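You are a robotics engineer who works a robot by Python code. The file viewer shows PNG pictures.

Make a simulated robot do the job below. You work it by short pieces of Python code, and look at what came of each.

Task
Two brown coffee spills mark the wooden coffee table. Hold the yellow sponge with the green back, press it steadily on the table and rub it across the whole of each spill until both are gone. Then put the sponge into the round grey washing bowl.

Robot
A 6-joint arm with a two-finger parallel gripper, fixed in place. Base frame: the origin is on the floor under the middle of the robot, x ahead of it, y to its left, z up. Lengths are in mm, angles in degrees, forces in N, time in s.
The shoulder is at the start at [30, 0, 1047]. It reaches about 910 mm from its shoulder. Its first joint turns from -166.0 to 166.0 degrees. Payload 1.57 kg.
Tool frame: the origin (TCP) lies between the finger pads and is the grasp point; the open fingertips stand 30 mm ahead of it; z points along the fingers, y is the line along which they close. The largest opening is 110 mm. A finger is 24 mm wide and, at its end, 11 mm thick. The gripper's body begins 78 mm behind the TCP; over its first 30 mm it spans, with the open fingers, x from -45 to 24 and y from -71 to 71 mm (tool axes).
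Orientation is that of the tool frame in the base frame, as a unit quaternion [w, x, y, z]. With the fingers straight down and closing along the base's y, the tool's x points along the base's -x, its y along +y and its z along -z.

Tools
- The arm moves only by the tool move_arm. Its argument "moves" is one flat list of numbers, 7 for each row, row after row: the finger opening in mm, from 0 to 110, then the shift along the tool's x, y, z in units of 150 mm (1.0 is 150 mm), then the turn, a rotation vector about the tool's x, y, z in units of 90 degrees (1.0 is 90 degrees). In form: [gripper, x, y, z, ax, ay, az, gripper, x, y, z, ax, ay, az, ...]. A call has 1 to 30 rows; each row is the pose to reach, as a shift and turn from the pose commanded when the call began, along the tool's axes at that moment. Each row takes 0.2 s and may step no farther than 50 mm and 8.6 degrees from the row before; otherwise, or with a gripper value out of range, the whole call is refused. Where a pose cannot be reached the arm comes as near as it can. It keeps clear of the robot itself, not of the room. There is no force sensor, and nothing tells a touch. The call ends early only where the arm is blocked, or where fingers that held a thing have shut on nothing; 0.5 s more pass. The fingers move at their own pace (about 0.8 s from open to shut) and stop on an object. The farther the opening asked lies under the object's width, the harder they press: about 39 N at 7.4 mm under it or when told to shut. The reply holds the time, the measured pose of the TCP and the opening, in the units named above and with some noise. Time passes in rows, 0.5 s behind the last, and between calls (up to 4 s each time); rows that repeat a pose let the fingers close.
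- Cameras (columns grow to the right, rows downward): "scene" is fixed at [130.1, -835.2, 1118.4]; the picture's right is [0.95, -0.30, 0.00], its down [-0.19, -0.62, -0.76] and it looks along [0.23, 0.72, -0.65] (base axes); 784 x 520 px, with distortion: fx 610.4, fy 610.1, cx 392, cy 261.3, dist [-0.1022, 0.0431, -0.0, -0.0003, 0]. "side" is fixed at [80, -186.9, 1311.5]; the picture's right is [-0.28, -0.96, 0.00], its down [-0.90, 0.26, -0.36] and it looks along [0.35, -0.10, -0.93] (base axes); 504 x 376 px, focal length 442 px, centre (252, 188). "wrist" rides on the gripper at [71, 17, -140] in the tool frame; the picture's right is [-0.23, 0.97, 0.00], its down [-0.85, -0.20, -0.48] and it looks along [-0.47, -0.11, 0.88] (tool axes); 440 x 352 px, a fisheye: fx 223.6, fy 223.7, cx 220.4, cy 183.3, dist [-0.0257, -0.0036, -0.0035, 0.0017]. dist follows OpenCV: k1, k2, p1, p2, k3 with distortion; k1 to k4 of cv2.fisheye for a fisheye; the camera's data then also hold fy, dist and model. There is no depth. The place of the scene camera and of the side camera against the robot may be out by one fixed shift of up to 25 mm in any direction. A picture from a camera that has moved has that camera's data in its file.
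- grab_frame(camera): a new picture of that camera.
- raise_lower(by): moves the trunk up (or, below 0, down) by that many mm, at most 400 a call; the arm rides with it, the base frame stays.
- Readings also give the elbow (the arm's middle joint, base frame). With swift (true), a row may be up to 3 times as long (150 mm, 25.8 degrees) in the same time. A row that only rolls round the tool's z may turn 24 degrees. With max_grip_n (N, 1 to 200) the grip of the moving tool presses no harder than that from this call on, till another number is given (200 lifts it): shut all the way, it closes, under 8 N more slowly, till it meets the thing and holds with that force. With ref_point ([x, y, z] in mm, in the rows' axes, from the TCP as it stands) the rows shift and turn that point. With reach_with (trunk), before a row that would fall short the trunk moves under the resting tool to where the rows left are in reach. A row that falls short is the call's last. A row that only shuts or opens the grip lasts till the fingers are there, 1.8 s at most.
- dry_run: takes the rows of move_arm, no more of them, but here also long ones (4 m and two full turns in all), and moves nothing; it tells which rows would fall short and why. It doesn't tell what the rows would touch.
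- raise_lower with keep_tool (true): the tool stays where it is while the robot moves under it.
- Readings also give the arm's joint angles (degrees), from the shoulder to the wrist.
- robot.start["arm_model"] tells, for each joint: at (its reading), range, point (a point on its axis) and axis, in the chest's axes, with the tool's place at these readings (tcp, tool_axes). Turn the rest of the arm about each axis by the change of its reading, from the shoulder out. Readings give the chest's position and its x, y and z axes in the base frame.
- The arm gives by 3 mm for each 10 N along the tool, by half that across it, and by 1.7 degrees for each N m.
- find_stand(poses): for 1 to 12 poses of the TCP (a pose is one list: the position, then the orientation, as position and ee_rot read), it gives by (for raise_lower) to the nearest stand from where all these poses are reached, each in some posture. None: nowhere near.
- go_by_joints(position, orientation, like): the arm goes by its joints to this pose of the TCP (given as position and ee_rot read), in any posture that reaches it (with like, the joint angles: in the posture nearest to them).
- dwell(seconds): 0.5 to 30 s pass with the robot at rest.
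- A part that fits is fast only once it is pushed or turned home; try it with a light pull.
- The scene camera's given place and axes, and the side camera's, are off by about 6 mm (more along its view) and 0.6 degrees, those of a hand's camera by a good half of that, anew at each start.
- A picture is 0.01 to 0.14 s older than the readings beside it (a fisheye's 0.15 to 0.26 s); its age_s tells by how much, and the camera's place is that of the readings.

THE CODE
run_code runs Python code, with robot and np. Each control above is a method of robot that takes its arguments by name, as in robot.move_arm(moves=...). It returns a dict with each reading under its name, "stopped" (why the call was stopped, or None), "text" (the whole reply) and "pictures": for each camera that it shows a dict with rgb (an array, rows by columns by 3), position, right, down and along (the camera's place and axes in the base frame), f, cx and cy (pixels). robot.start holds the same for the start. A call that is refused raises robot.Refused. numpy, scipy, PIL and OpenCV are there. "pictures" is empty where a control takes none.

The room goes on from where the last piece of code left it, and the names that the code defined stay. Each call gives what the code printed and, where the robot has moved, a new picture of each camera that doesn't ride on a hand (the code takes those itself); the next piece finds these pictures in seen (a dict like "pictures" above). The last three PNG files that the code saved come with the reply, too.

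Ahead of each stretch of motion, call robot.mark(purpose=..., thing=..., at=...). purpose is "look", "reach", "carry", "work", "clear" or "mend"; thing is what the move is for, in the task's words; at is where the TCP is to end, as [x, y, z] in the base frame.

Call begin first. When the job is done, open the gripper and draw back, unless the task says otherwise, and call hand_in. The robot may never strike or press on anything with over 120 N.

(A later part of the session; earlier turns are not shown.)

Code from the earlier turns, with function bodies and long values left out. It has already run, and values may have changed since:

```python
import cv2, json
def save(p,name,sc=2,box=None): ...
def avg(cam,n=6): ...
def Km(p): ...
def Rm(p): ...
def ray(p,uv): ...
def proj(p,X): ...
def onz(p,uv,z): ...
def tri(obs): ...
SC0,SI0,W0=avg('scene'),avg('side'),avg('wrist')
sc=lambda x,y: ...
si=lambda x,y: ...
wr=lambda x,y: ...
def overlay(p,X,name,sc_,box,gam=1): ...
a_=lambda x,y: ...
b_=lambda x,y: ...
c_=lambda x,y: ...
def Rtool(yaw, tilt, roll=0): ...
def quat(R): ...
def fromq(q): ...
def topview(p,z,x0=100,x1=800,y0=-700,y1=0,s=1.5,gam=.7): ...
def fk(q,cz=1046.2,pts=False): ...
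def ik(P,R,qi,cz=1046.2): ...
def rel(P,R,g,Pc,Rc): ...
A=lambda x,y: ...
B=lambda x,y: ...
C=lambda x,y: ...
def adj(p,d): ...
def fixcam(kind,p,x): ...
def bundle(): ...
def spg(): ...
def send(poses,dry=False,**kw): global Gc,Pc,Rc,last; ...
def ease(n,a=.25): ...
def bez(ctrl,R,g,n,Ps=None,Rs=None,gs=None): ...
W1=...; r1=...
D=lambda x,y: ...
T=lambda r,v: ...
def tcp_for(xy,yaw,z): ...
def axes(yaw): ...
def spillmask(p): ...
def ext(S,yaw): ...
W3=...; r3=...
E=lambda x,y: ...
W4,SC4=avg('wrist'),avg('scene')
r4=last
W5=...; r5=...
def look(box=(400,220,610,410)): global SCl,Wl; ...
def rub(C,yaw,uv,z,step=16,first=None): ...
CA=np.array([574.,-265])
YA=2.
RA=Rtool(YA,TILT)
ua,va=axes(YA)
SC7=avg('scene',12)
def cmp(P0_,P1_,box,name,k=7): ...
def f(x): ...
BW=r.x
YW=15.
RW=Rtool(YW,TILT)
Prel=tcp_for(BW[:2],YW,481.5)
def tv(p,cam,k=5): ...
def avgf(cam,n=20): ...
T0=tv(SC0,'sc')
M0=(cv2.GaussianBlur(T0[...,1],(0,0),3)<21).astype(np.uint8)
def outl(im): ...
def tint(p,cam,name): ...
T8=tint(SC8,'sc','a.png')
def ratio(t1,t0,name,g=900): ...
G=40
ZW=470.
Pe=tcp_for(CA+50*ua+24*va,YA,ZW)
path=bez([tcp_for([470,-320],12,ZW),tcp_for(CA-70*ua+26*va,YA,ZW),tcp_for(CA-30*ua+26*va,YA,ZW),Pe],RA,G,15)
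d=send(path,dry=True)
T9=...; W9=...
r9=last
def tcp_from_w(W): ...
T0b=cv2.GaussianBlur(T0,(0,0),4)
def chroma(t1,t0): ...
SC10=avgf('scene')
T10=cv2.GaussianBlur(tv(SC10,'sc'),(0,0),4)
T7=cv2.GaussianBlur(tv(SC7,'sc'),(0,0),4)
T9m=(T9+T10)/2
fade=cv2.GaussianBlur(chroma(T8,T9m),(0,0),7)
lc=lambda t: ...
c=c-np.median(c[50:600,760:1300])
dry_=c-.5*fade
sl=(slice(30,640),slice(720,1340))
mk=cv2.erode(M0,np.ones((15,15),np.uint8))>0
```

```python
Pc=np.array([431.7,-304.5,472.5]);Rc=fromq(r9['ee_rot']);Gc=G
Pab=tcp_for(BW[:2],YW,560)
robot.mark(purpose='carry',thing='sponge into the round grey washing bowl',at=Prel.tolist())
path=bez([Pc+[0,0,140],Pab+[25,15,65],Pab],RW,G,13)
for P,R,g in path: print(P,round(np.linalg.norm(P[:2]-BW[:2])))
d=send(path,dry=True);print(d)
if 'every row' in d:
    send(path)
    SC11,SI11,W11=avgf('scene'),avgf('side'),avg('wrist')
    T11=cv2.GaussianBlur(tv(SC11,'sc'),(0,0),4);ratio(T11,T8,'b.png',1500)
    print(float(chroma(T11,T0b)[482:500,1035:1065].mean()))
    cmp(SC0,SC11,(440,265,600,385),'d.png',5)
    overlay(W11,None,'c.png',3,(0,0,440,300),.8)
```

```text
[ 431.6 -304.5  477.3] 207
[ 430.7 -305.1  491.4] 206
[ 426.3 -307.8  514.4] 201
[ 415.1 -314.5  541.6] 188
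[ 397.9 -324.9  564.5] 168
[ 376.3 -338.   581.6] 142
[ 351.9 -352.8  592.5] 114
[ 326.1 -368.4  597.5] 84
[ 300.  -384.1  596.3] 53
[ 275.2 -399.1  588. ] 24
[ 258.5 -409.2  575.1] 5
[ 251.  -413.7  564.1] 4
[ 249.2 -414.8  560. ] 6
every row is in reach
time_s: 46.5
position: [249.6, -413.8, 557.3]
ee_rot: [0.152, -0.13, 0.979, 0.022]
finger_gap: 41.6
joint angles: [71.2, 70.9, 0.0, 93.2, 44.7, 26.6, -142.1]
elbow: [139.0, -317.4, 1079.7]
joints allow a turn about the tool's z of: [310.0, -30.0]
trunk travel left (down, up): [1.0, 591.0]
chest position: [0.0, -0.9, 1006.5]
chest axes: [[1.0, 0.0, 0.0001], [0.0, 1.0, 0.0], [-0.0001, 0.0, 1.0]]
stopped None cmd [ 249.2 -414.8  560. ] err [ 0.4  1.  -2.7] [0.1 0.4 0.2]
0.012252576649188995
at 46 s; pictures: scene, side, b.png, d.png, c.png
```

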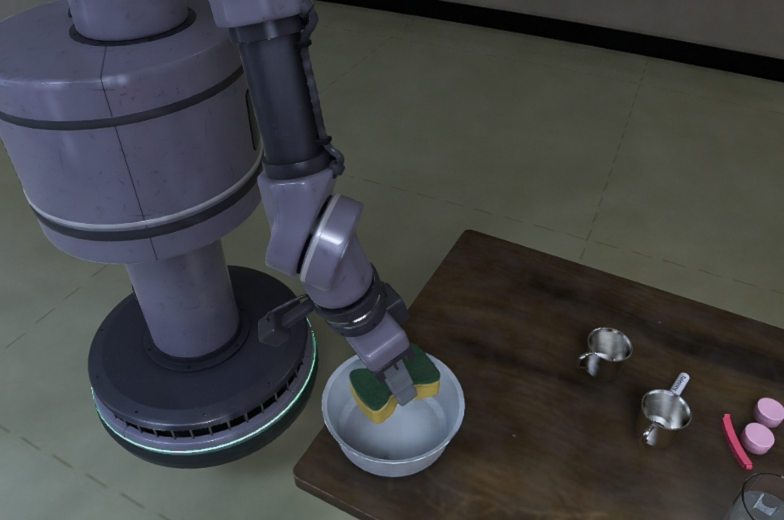

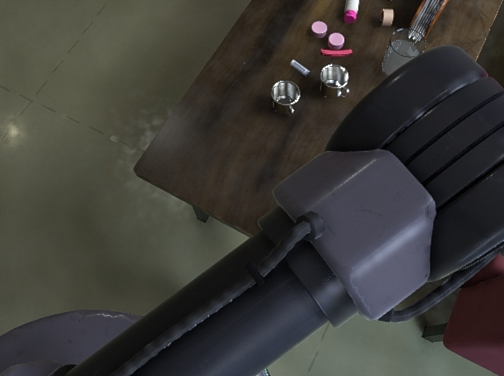

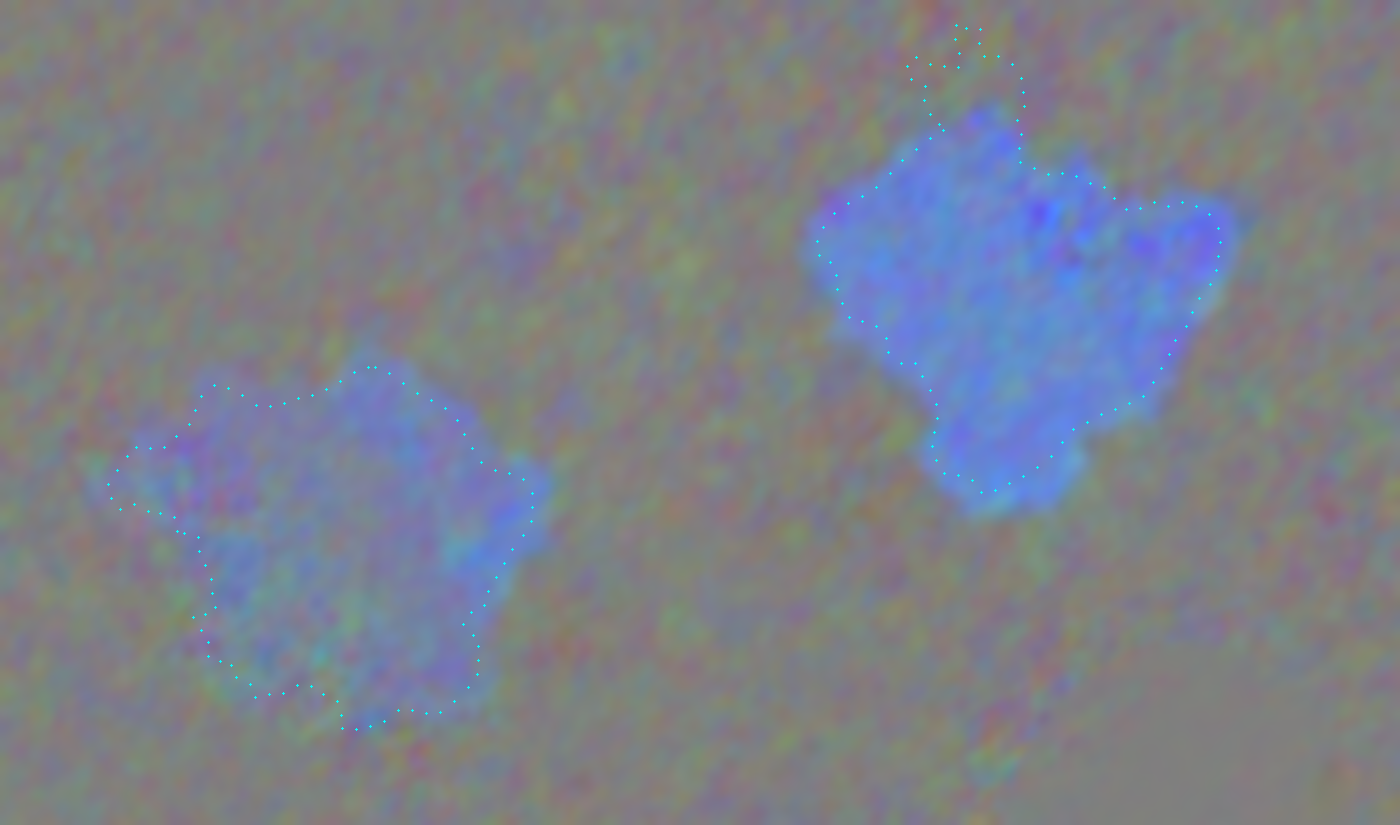

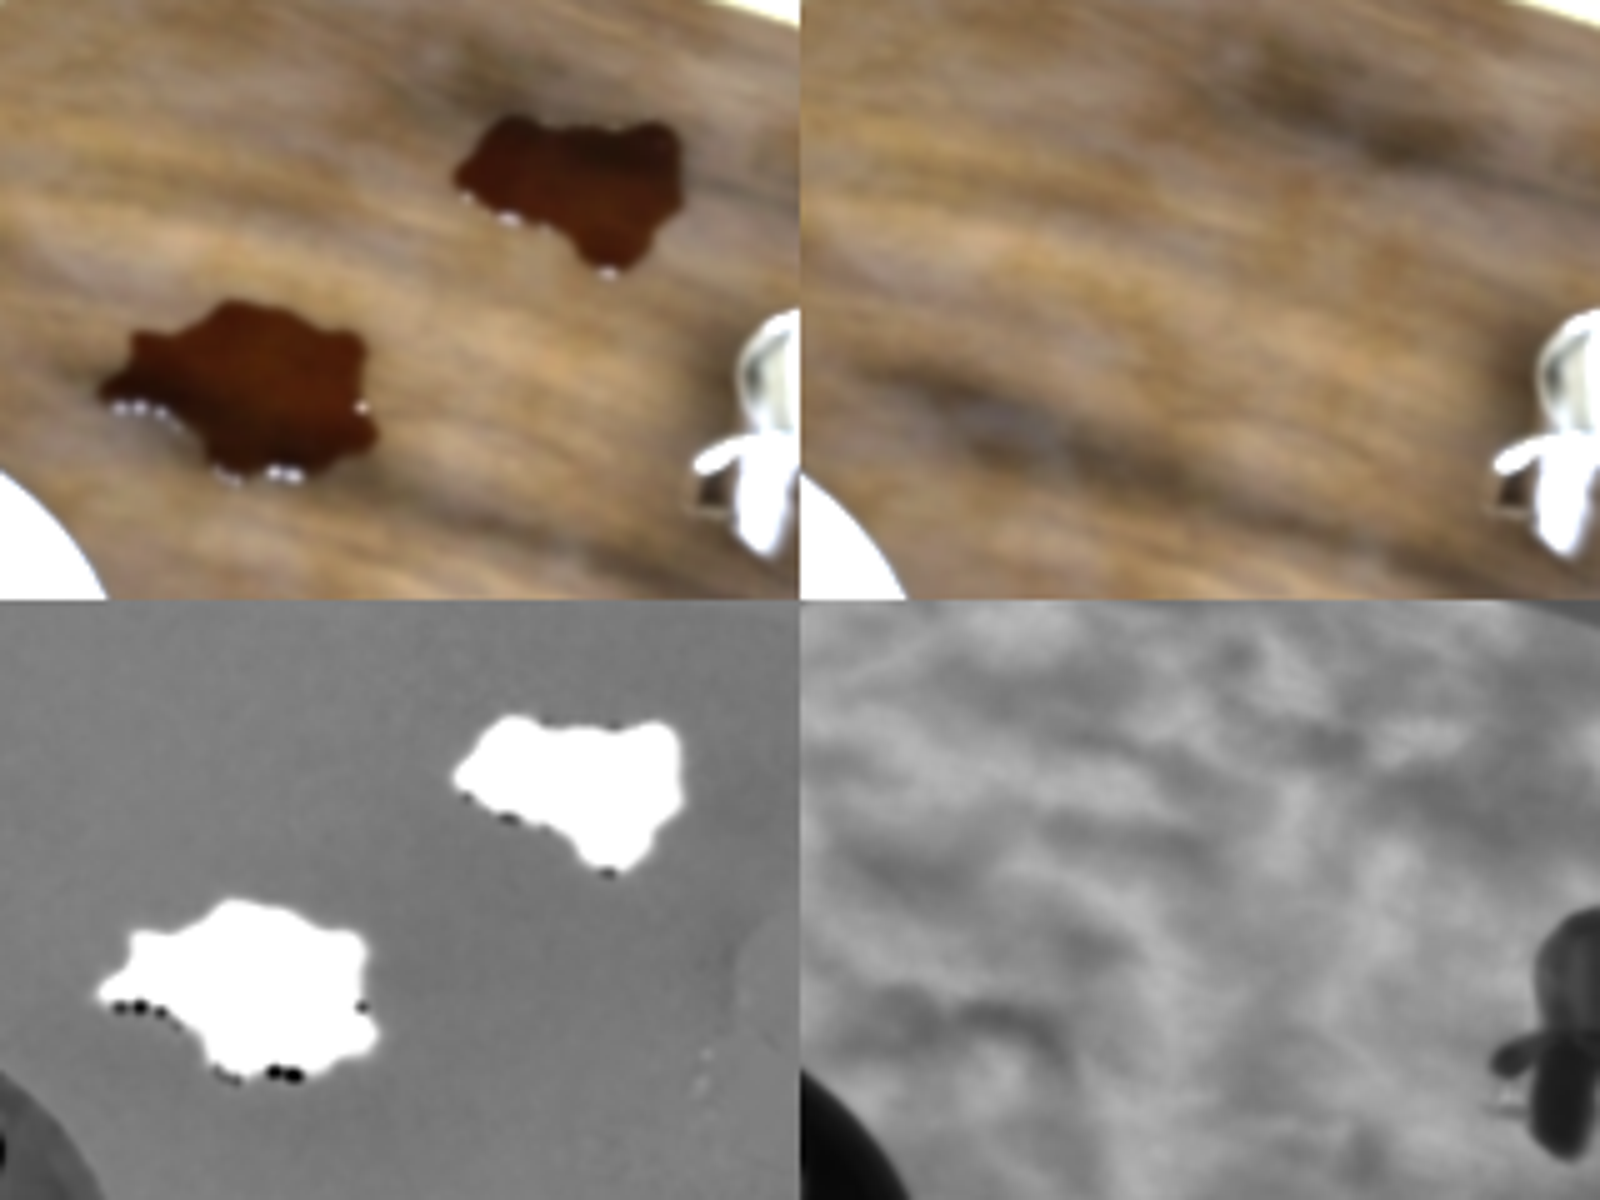

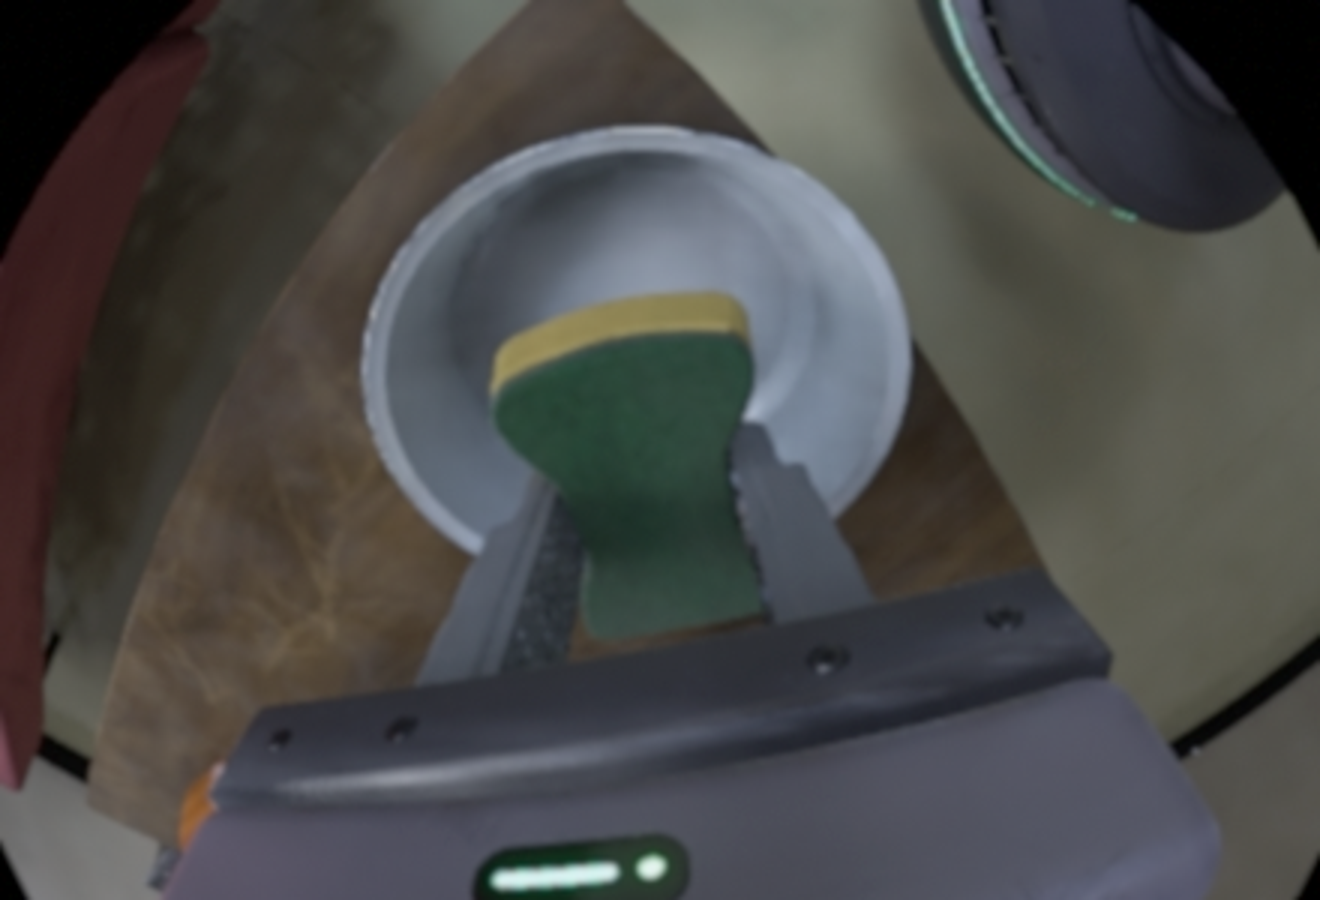

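```python
Pc=Pc+[0.3,0.7,-2.7]
Prel=tcp_for(BW[:2],YW,481.)
robot.mark(purpose='carry',thing='sponge into the round grey washing bowl',at=Prel.tolist())
send(bez([Prel],RW,G,6))
if last['stopped'] is None:
    robot.mark(purpose='clear',thing='let go of the sponge in the washing bowl',at=Prel.tolist())
    send([(Prel,RW,80)])
W12=avg('wrist');overlay(W12,None,'c.png',3,(0,0,440,300),.8)
overlay(avg('scene'),None,'a.png',5,(300,300,490,490),.8)
```

```text
time_s: 48.2
position: [250.4, -415.6, 482.4]
ee_rot: [0.152, -0.13, 0.98, 0.021]
finger_gap: 41.6
joint angles: [71.1, 83.1, 0.0, 82.4, 47.7, 25.6, -144.8]
elbow: [142.4, -325.3, 1007.6]
joints allow a turn about the tool's z of: [320.0, -30.0]
trunk travel left (down, up): [1.0, 591.0]
chest position: [0.1, -0.9, 1006.6]
chest axes: [[1.0, 0.0, 0.0], [0.0, 1.0, 0.0], [0.0, 0.0, 1.0]]
stopped None cmd [ 249.2 -414.8  481. ] err [ 1.2 -0.8  1.4] [-0.   0.4  0.1]
time_s: 48.9
position: [250.4, -415.7, 482.4]
ee_rot: [0.152, -0.13, 0.98, 0.021]
finger_gap: 79.4
joint angles: [71.2, 83.1, 0.0, 82.4, 47.8, 25.6, -144.8]
elbow: [139.9, -326.2, 1011.1]
joints allow a turn about the tool's z of: [320.0, -30.0]
trunk travel left (down, up): [1.0, 591.0]
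chest position: [0.1, -0.9, 1006.5]
chest axes: [[1.0, 0.0, 0.0], [0.0, 1.0, 0.0], [0.0, 0.0, 1.0]]
stopped None cmd [ 249.2 -414.8  481. ] err [ 1.2 -0.9  1.4] [-0.   0.4  0.1]
at 49 s; pictures: scene, side, c.png, a.png
```

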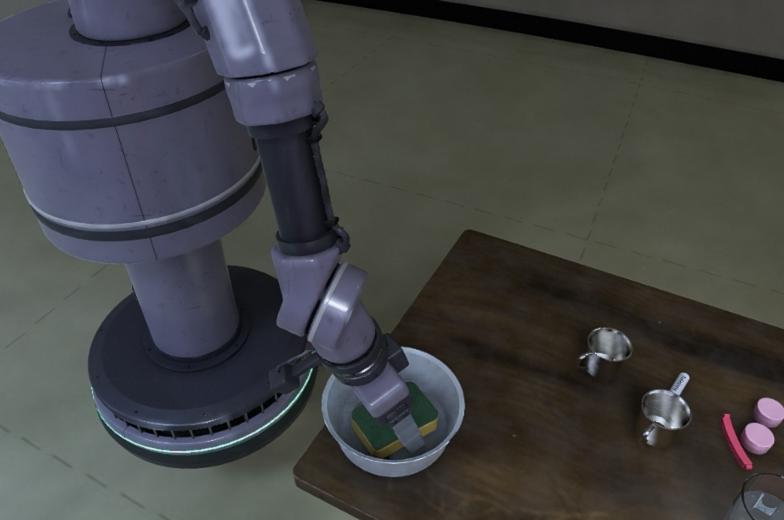

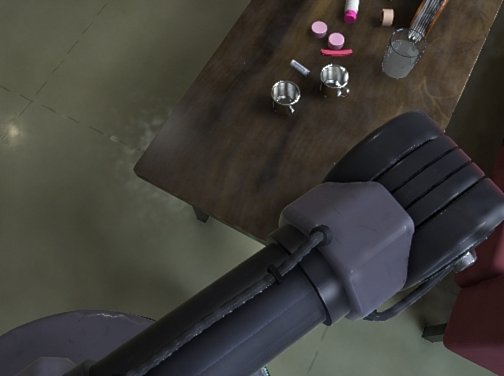

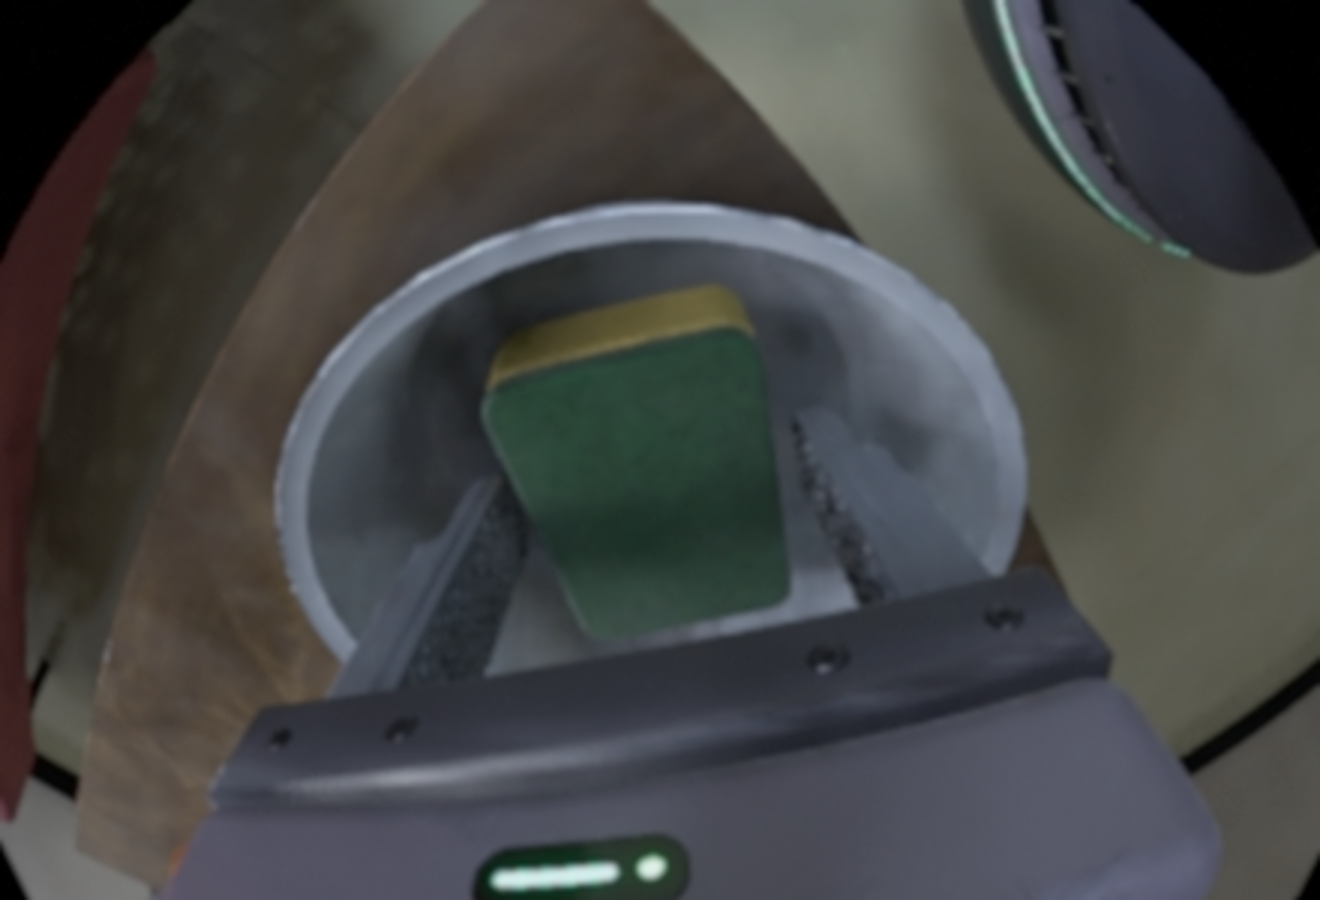

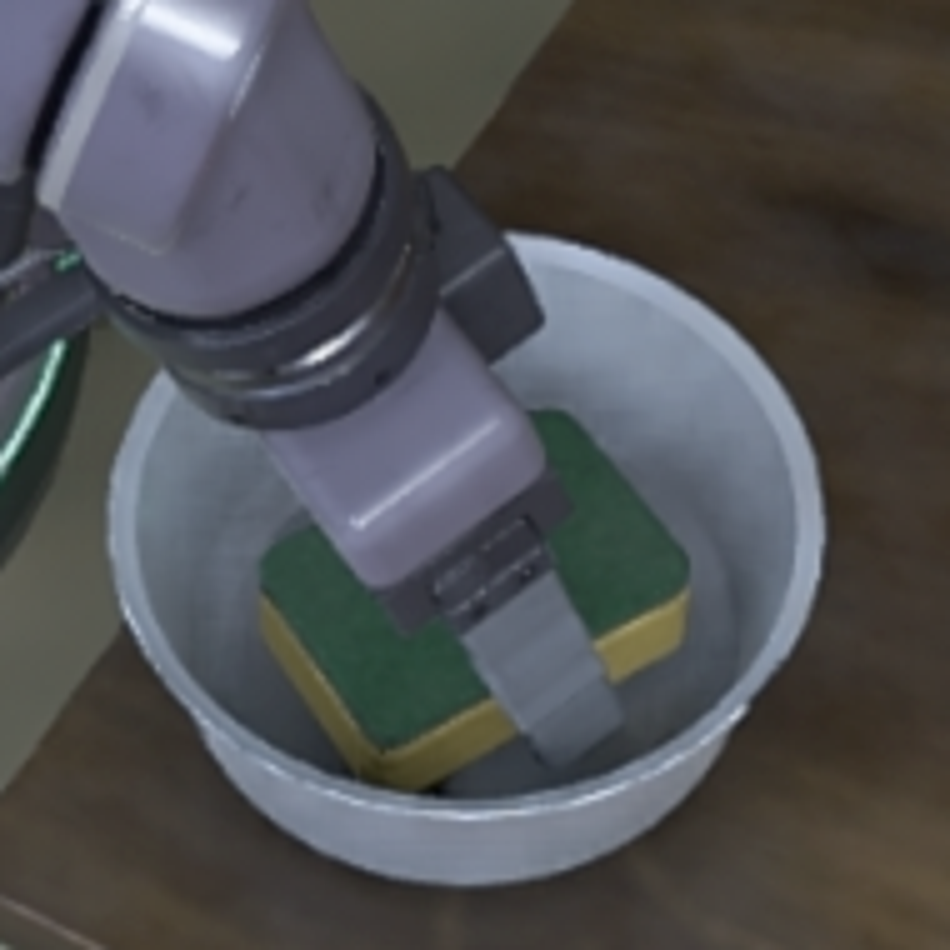

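```python
Pup=Prel+[0,0,170]
robot.mark(purpose='clear',thing='draw back from the washing bowl',at=Pup.tolist())
path=bez([Pup],RW,80,7)
d=send(path,dry=True);print(d)
if 'every row' in d: send(path)
SC13=avgf('scene',10)
save((np.abs(SC13['fl']-SC0['rgb']).clip(0,63)*4).astype(np.uint8),'d.png',2.5,(280,200,784,520))
overlay(SC13,None,'a.png',3,(280,200,784,520),.7)
```

```text
every row is in reach
time_s: 50.8
position: [251.6, -415.0, 652.0]
ee_rot: [0.153, -0.129, 0.98, 0.021]
finger_gap: 79.4
joint angles: [71.1, 56.8, 0.0, 101.3, 34.2, 31.3, -132.9]
elbow: [127.6, -288.7, 1164.6]
joints allow a turn about the tool's z of: [300.0, -40.0]
trunk travel left (down, up): [1.0, 591.0]
chest position: [0.1, -1.0, 1006.5]
chest axes: [[1.0, 0.0, 0.0], [0.0, 1.0, 0.0001], [0.0, -0.0001, 1.0]]
stopped None cmd [ 249.2 -414.8  651. ] err [ 2.4 -0.2  1. ] [0.  0.3 0. ]
at 51 s; pictures: scene, side, d.png, a.png
```

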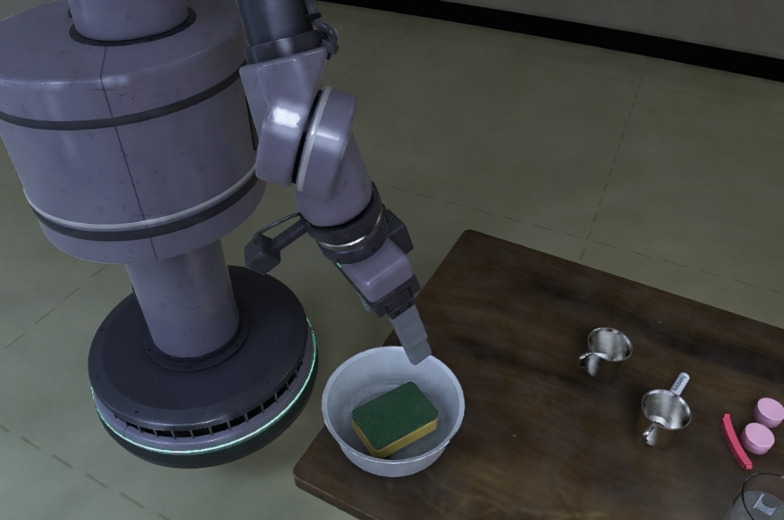

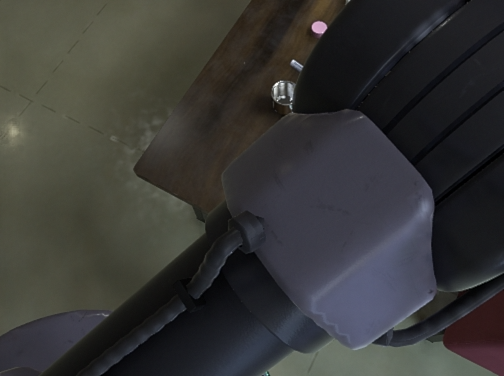

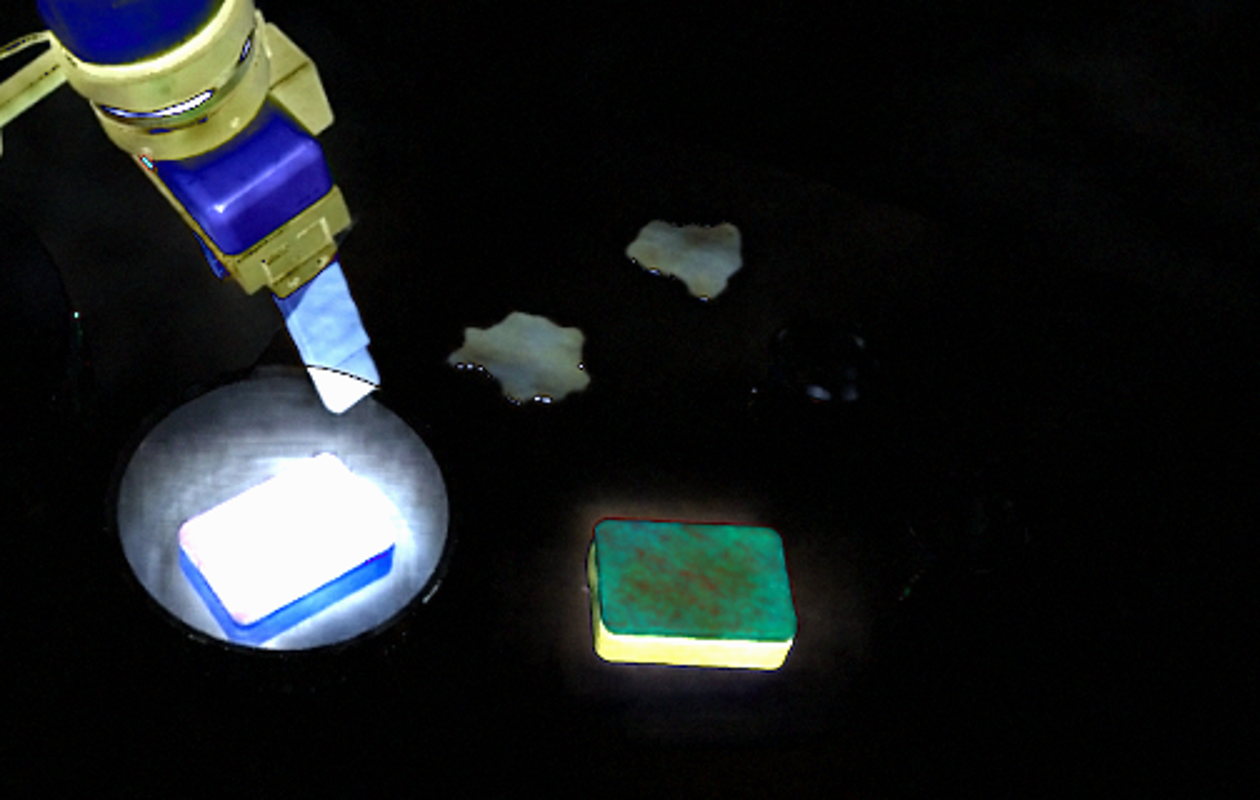

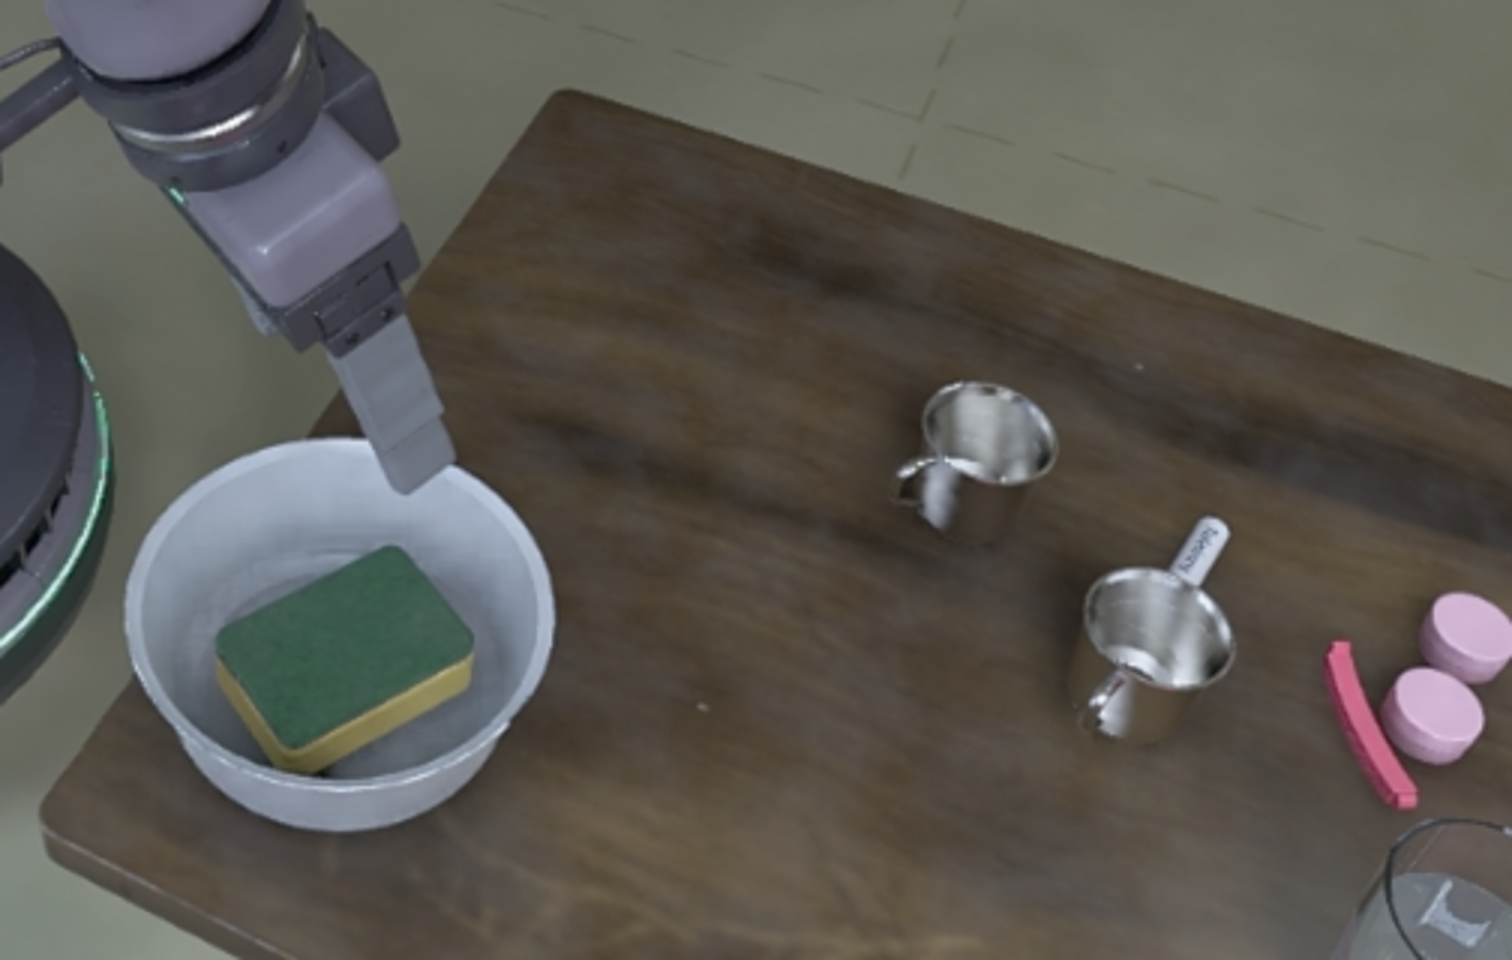

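Request:
hand_in()

```text
Handed in.
```

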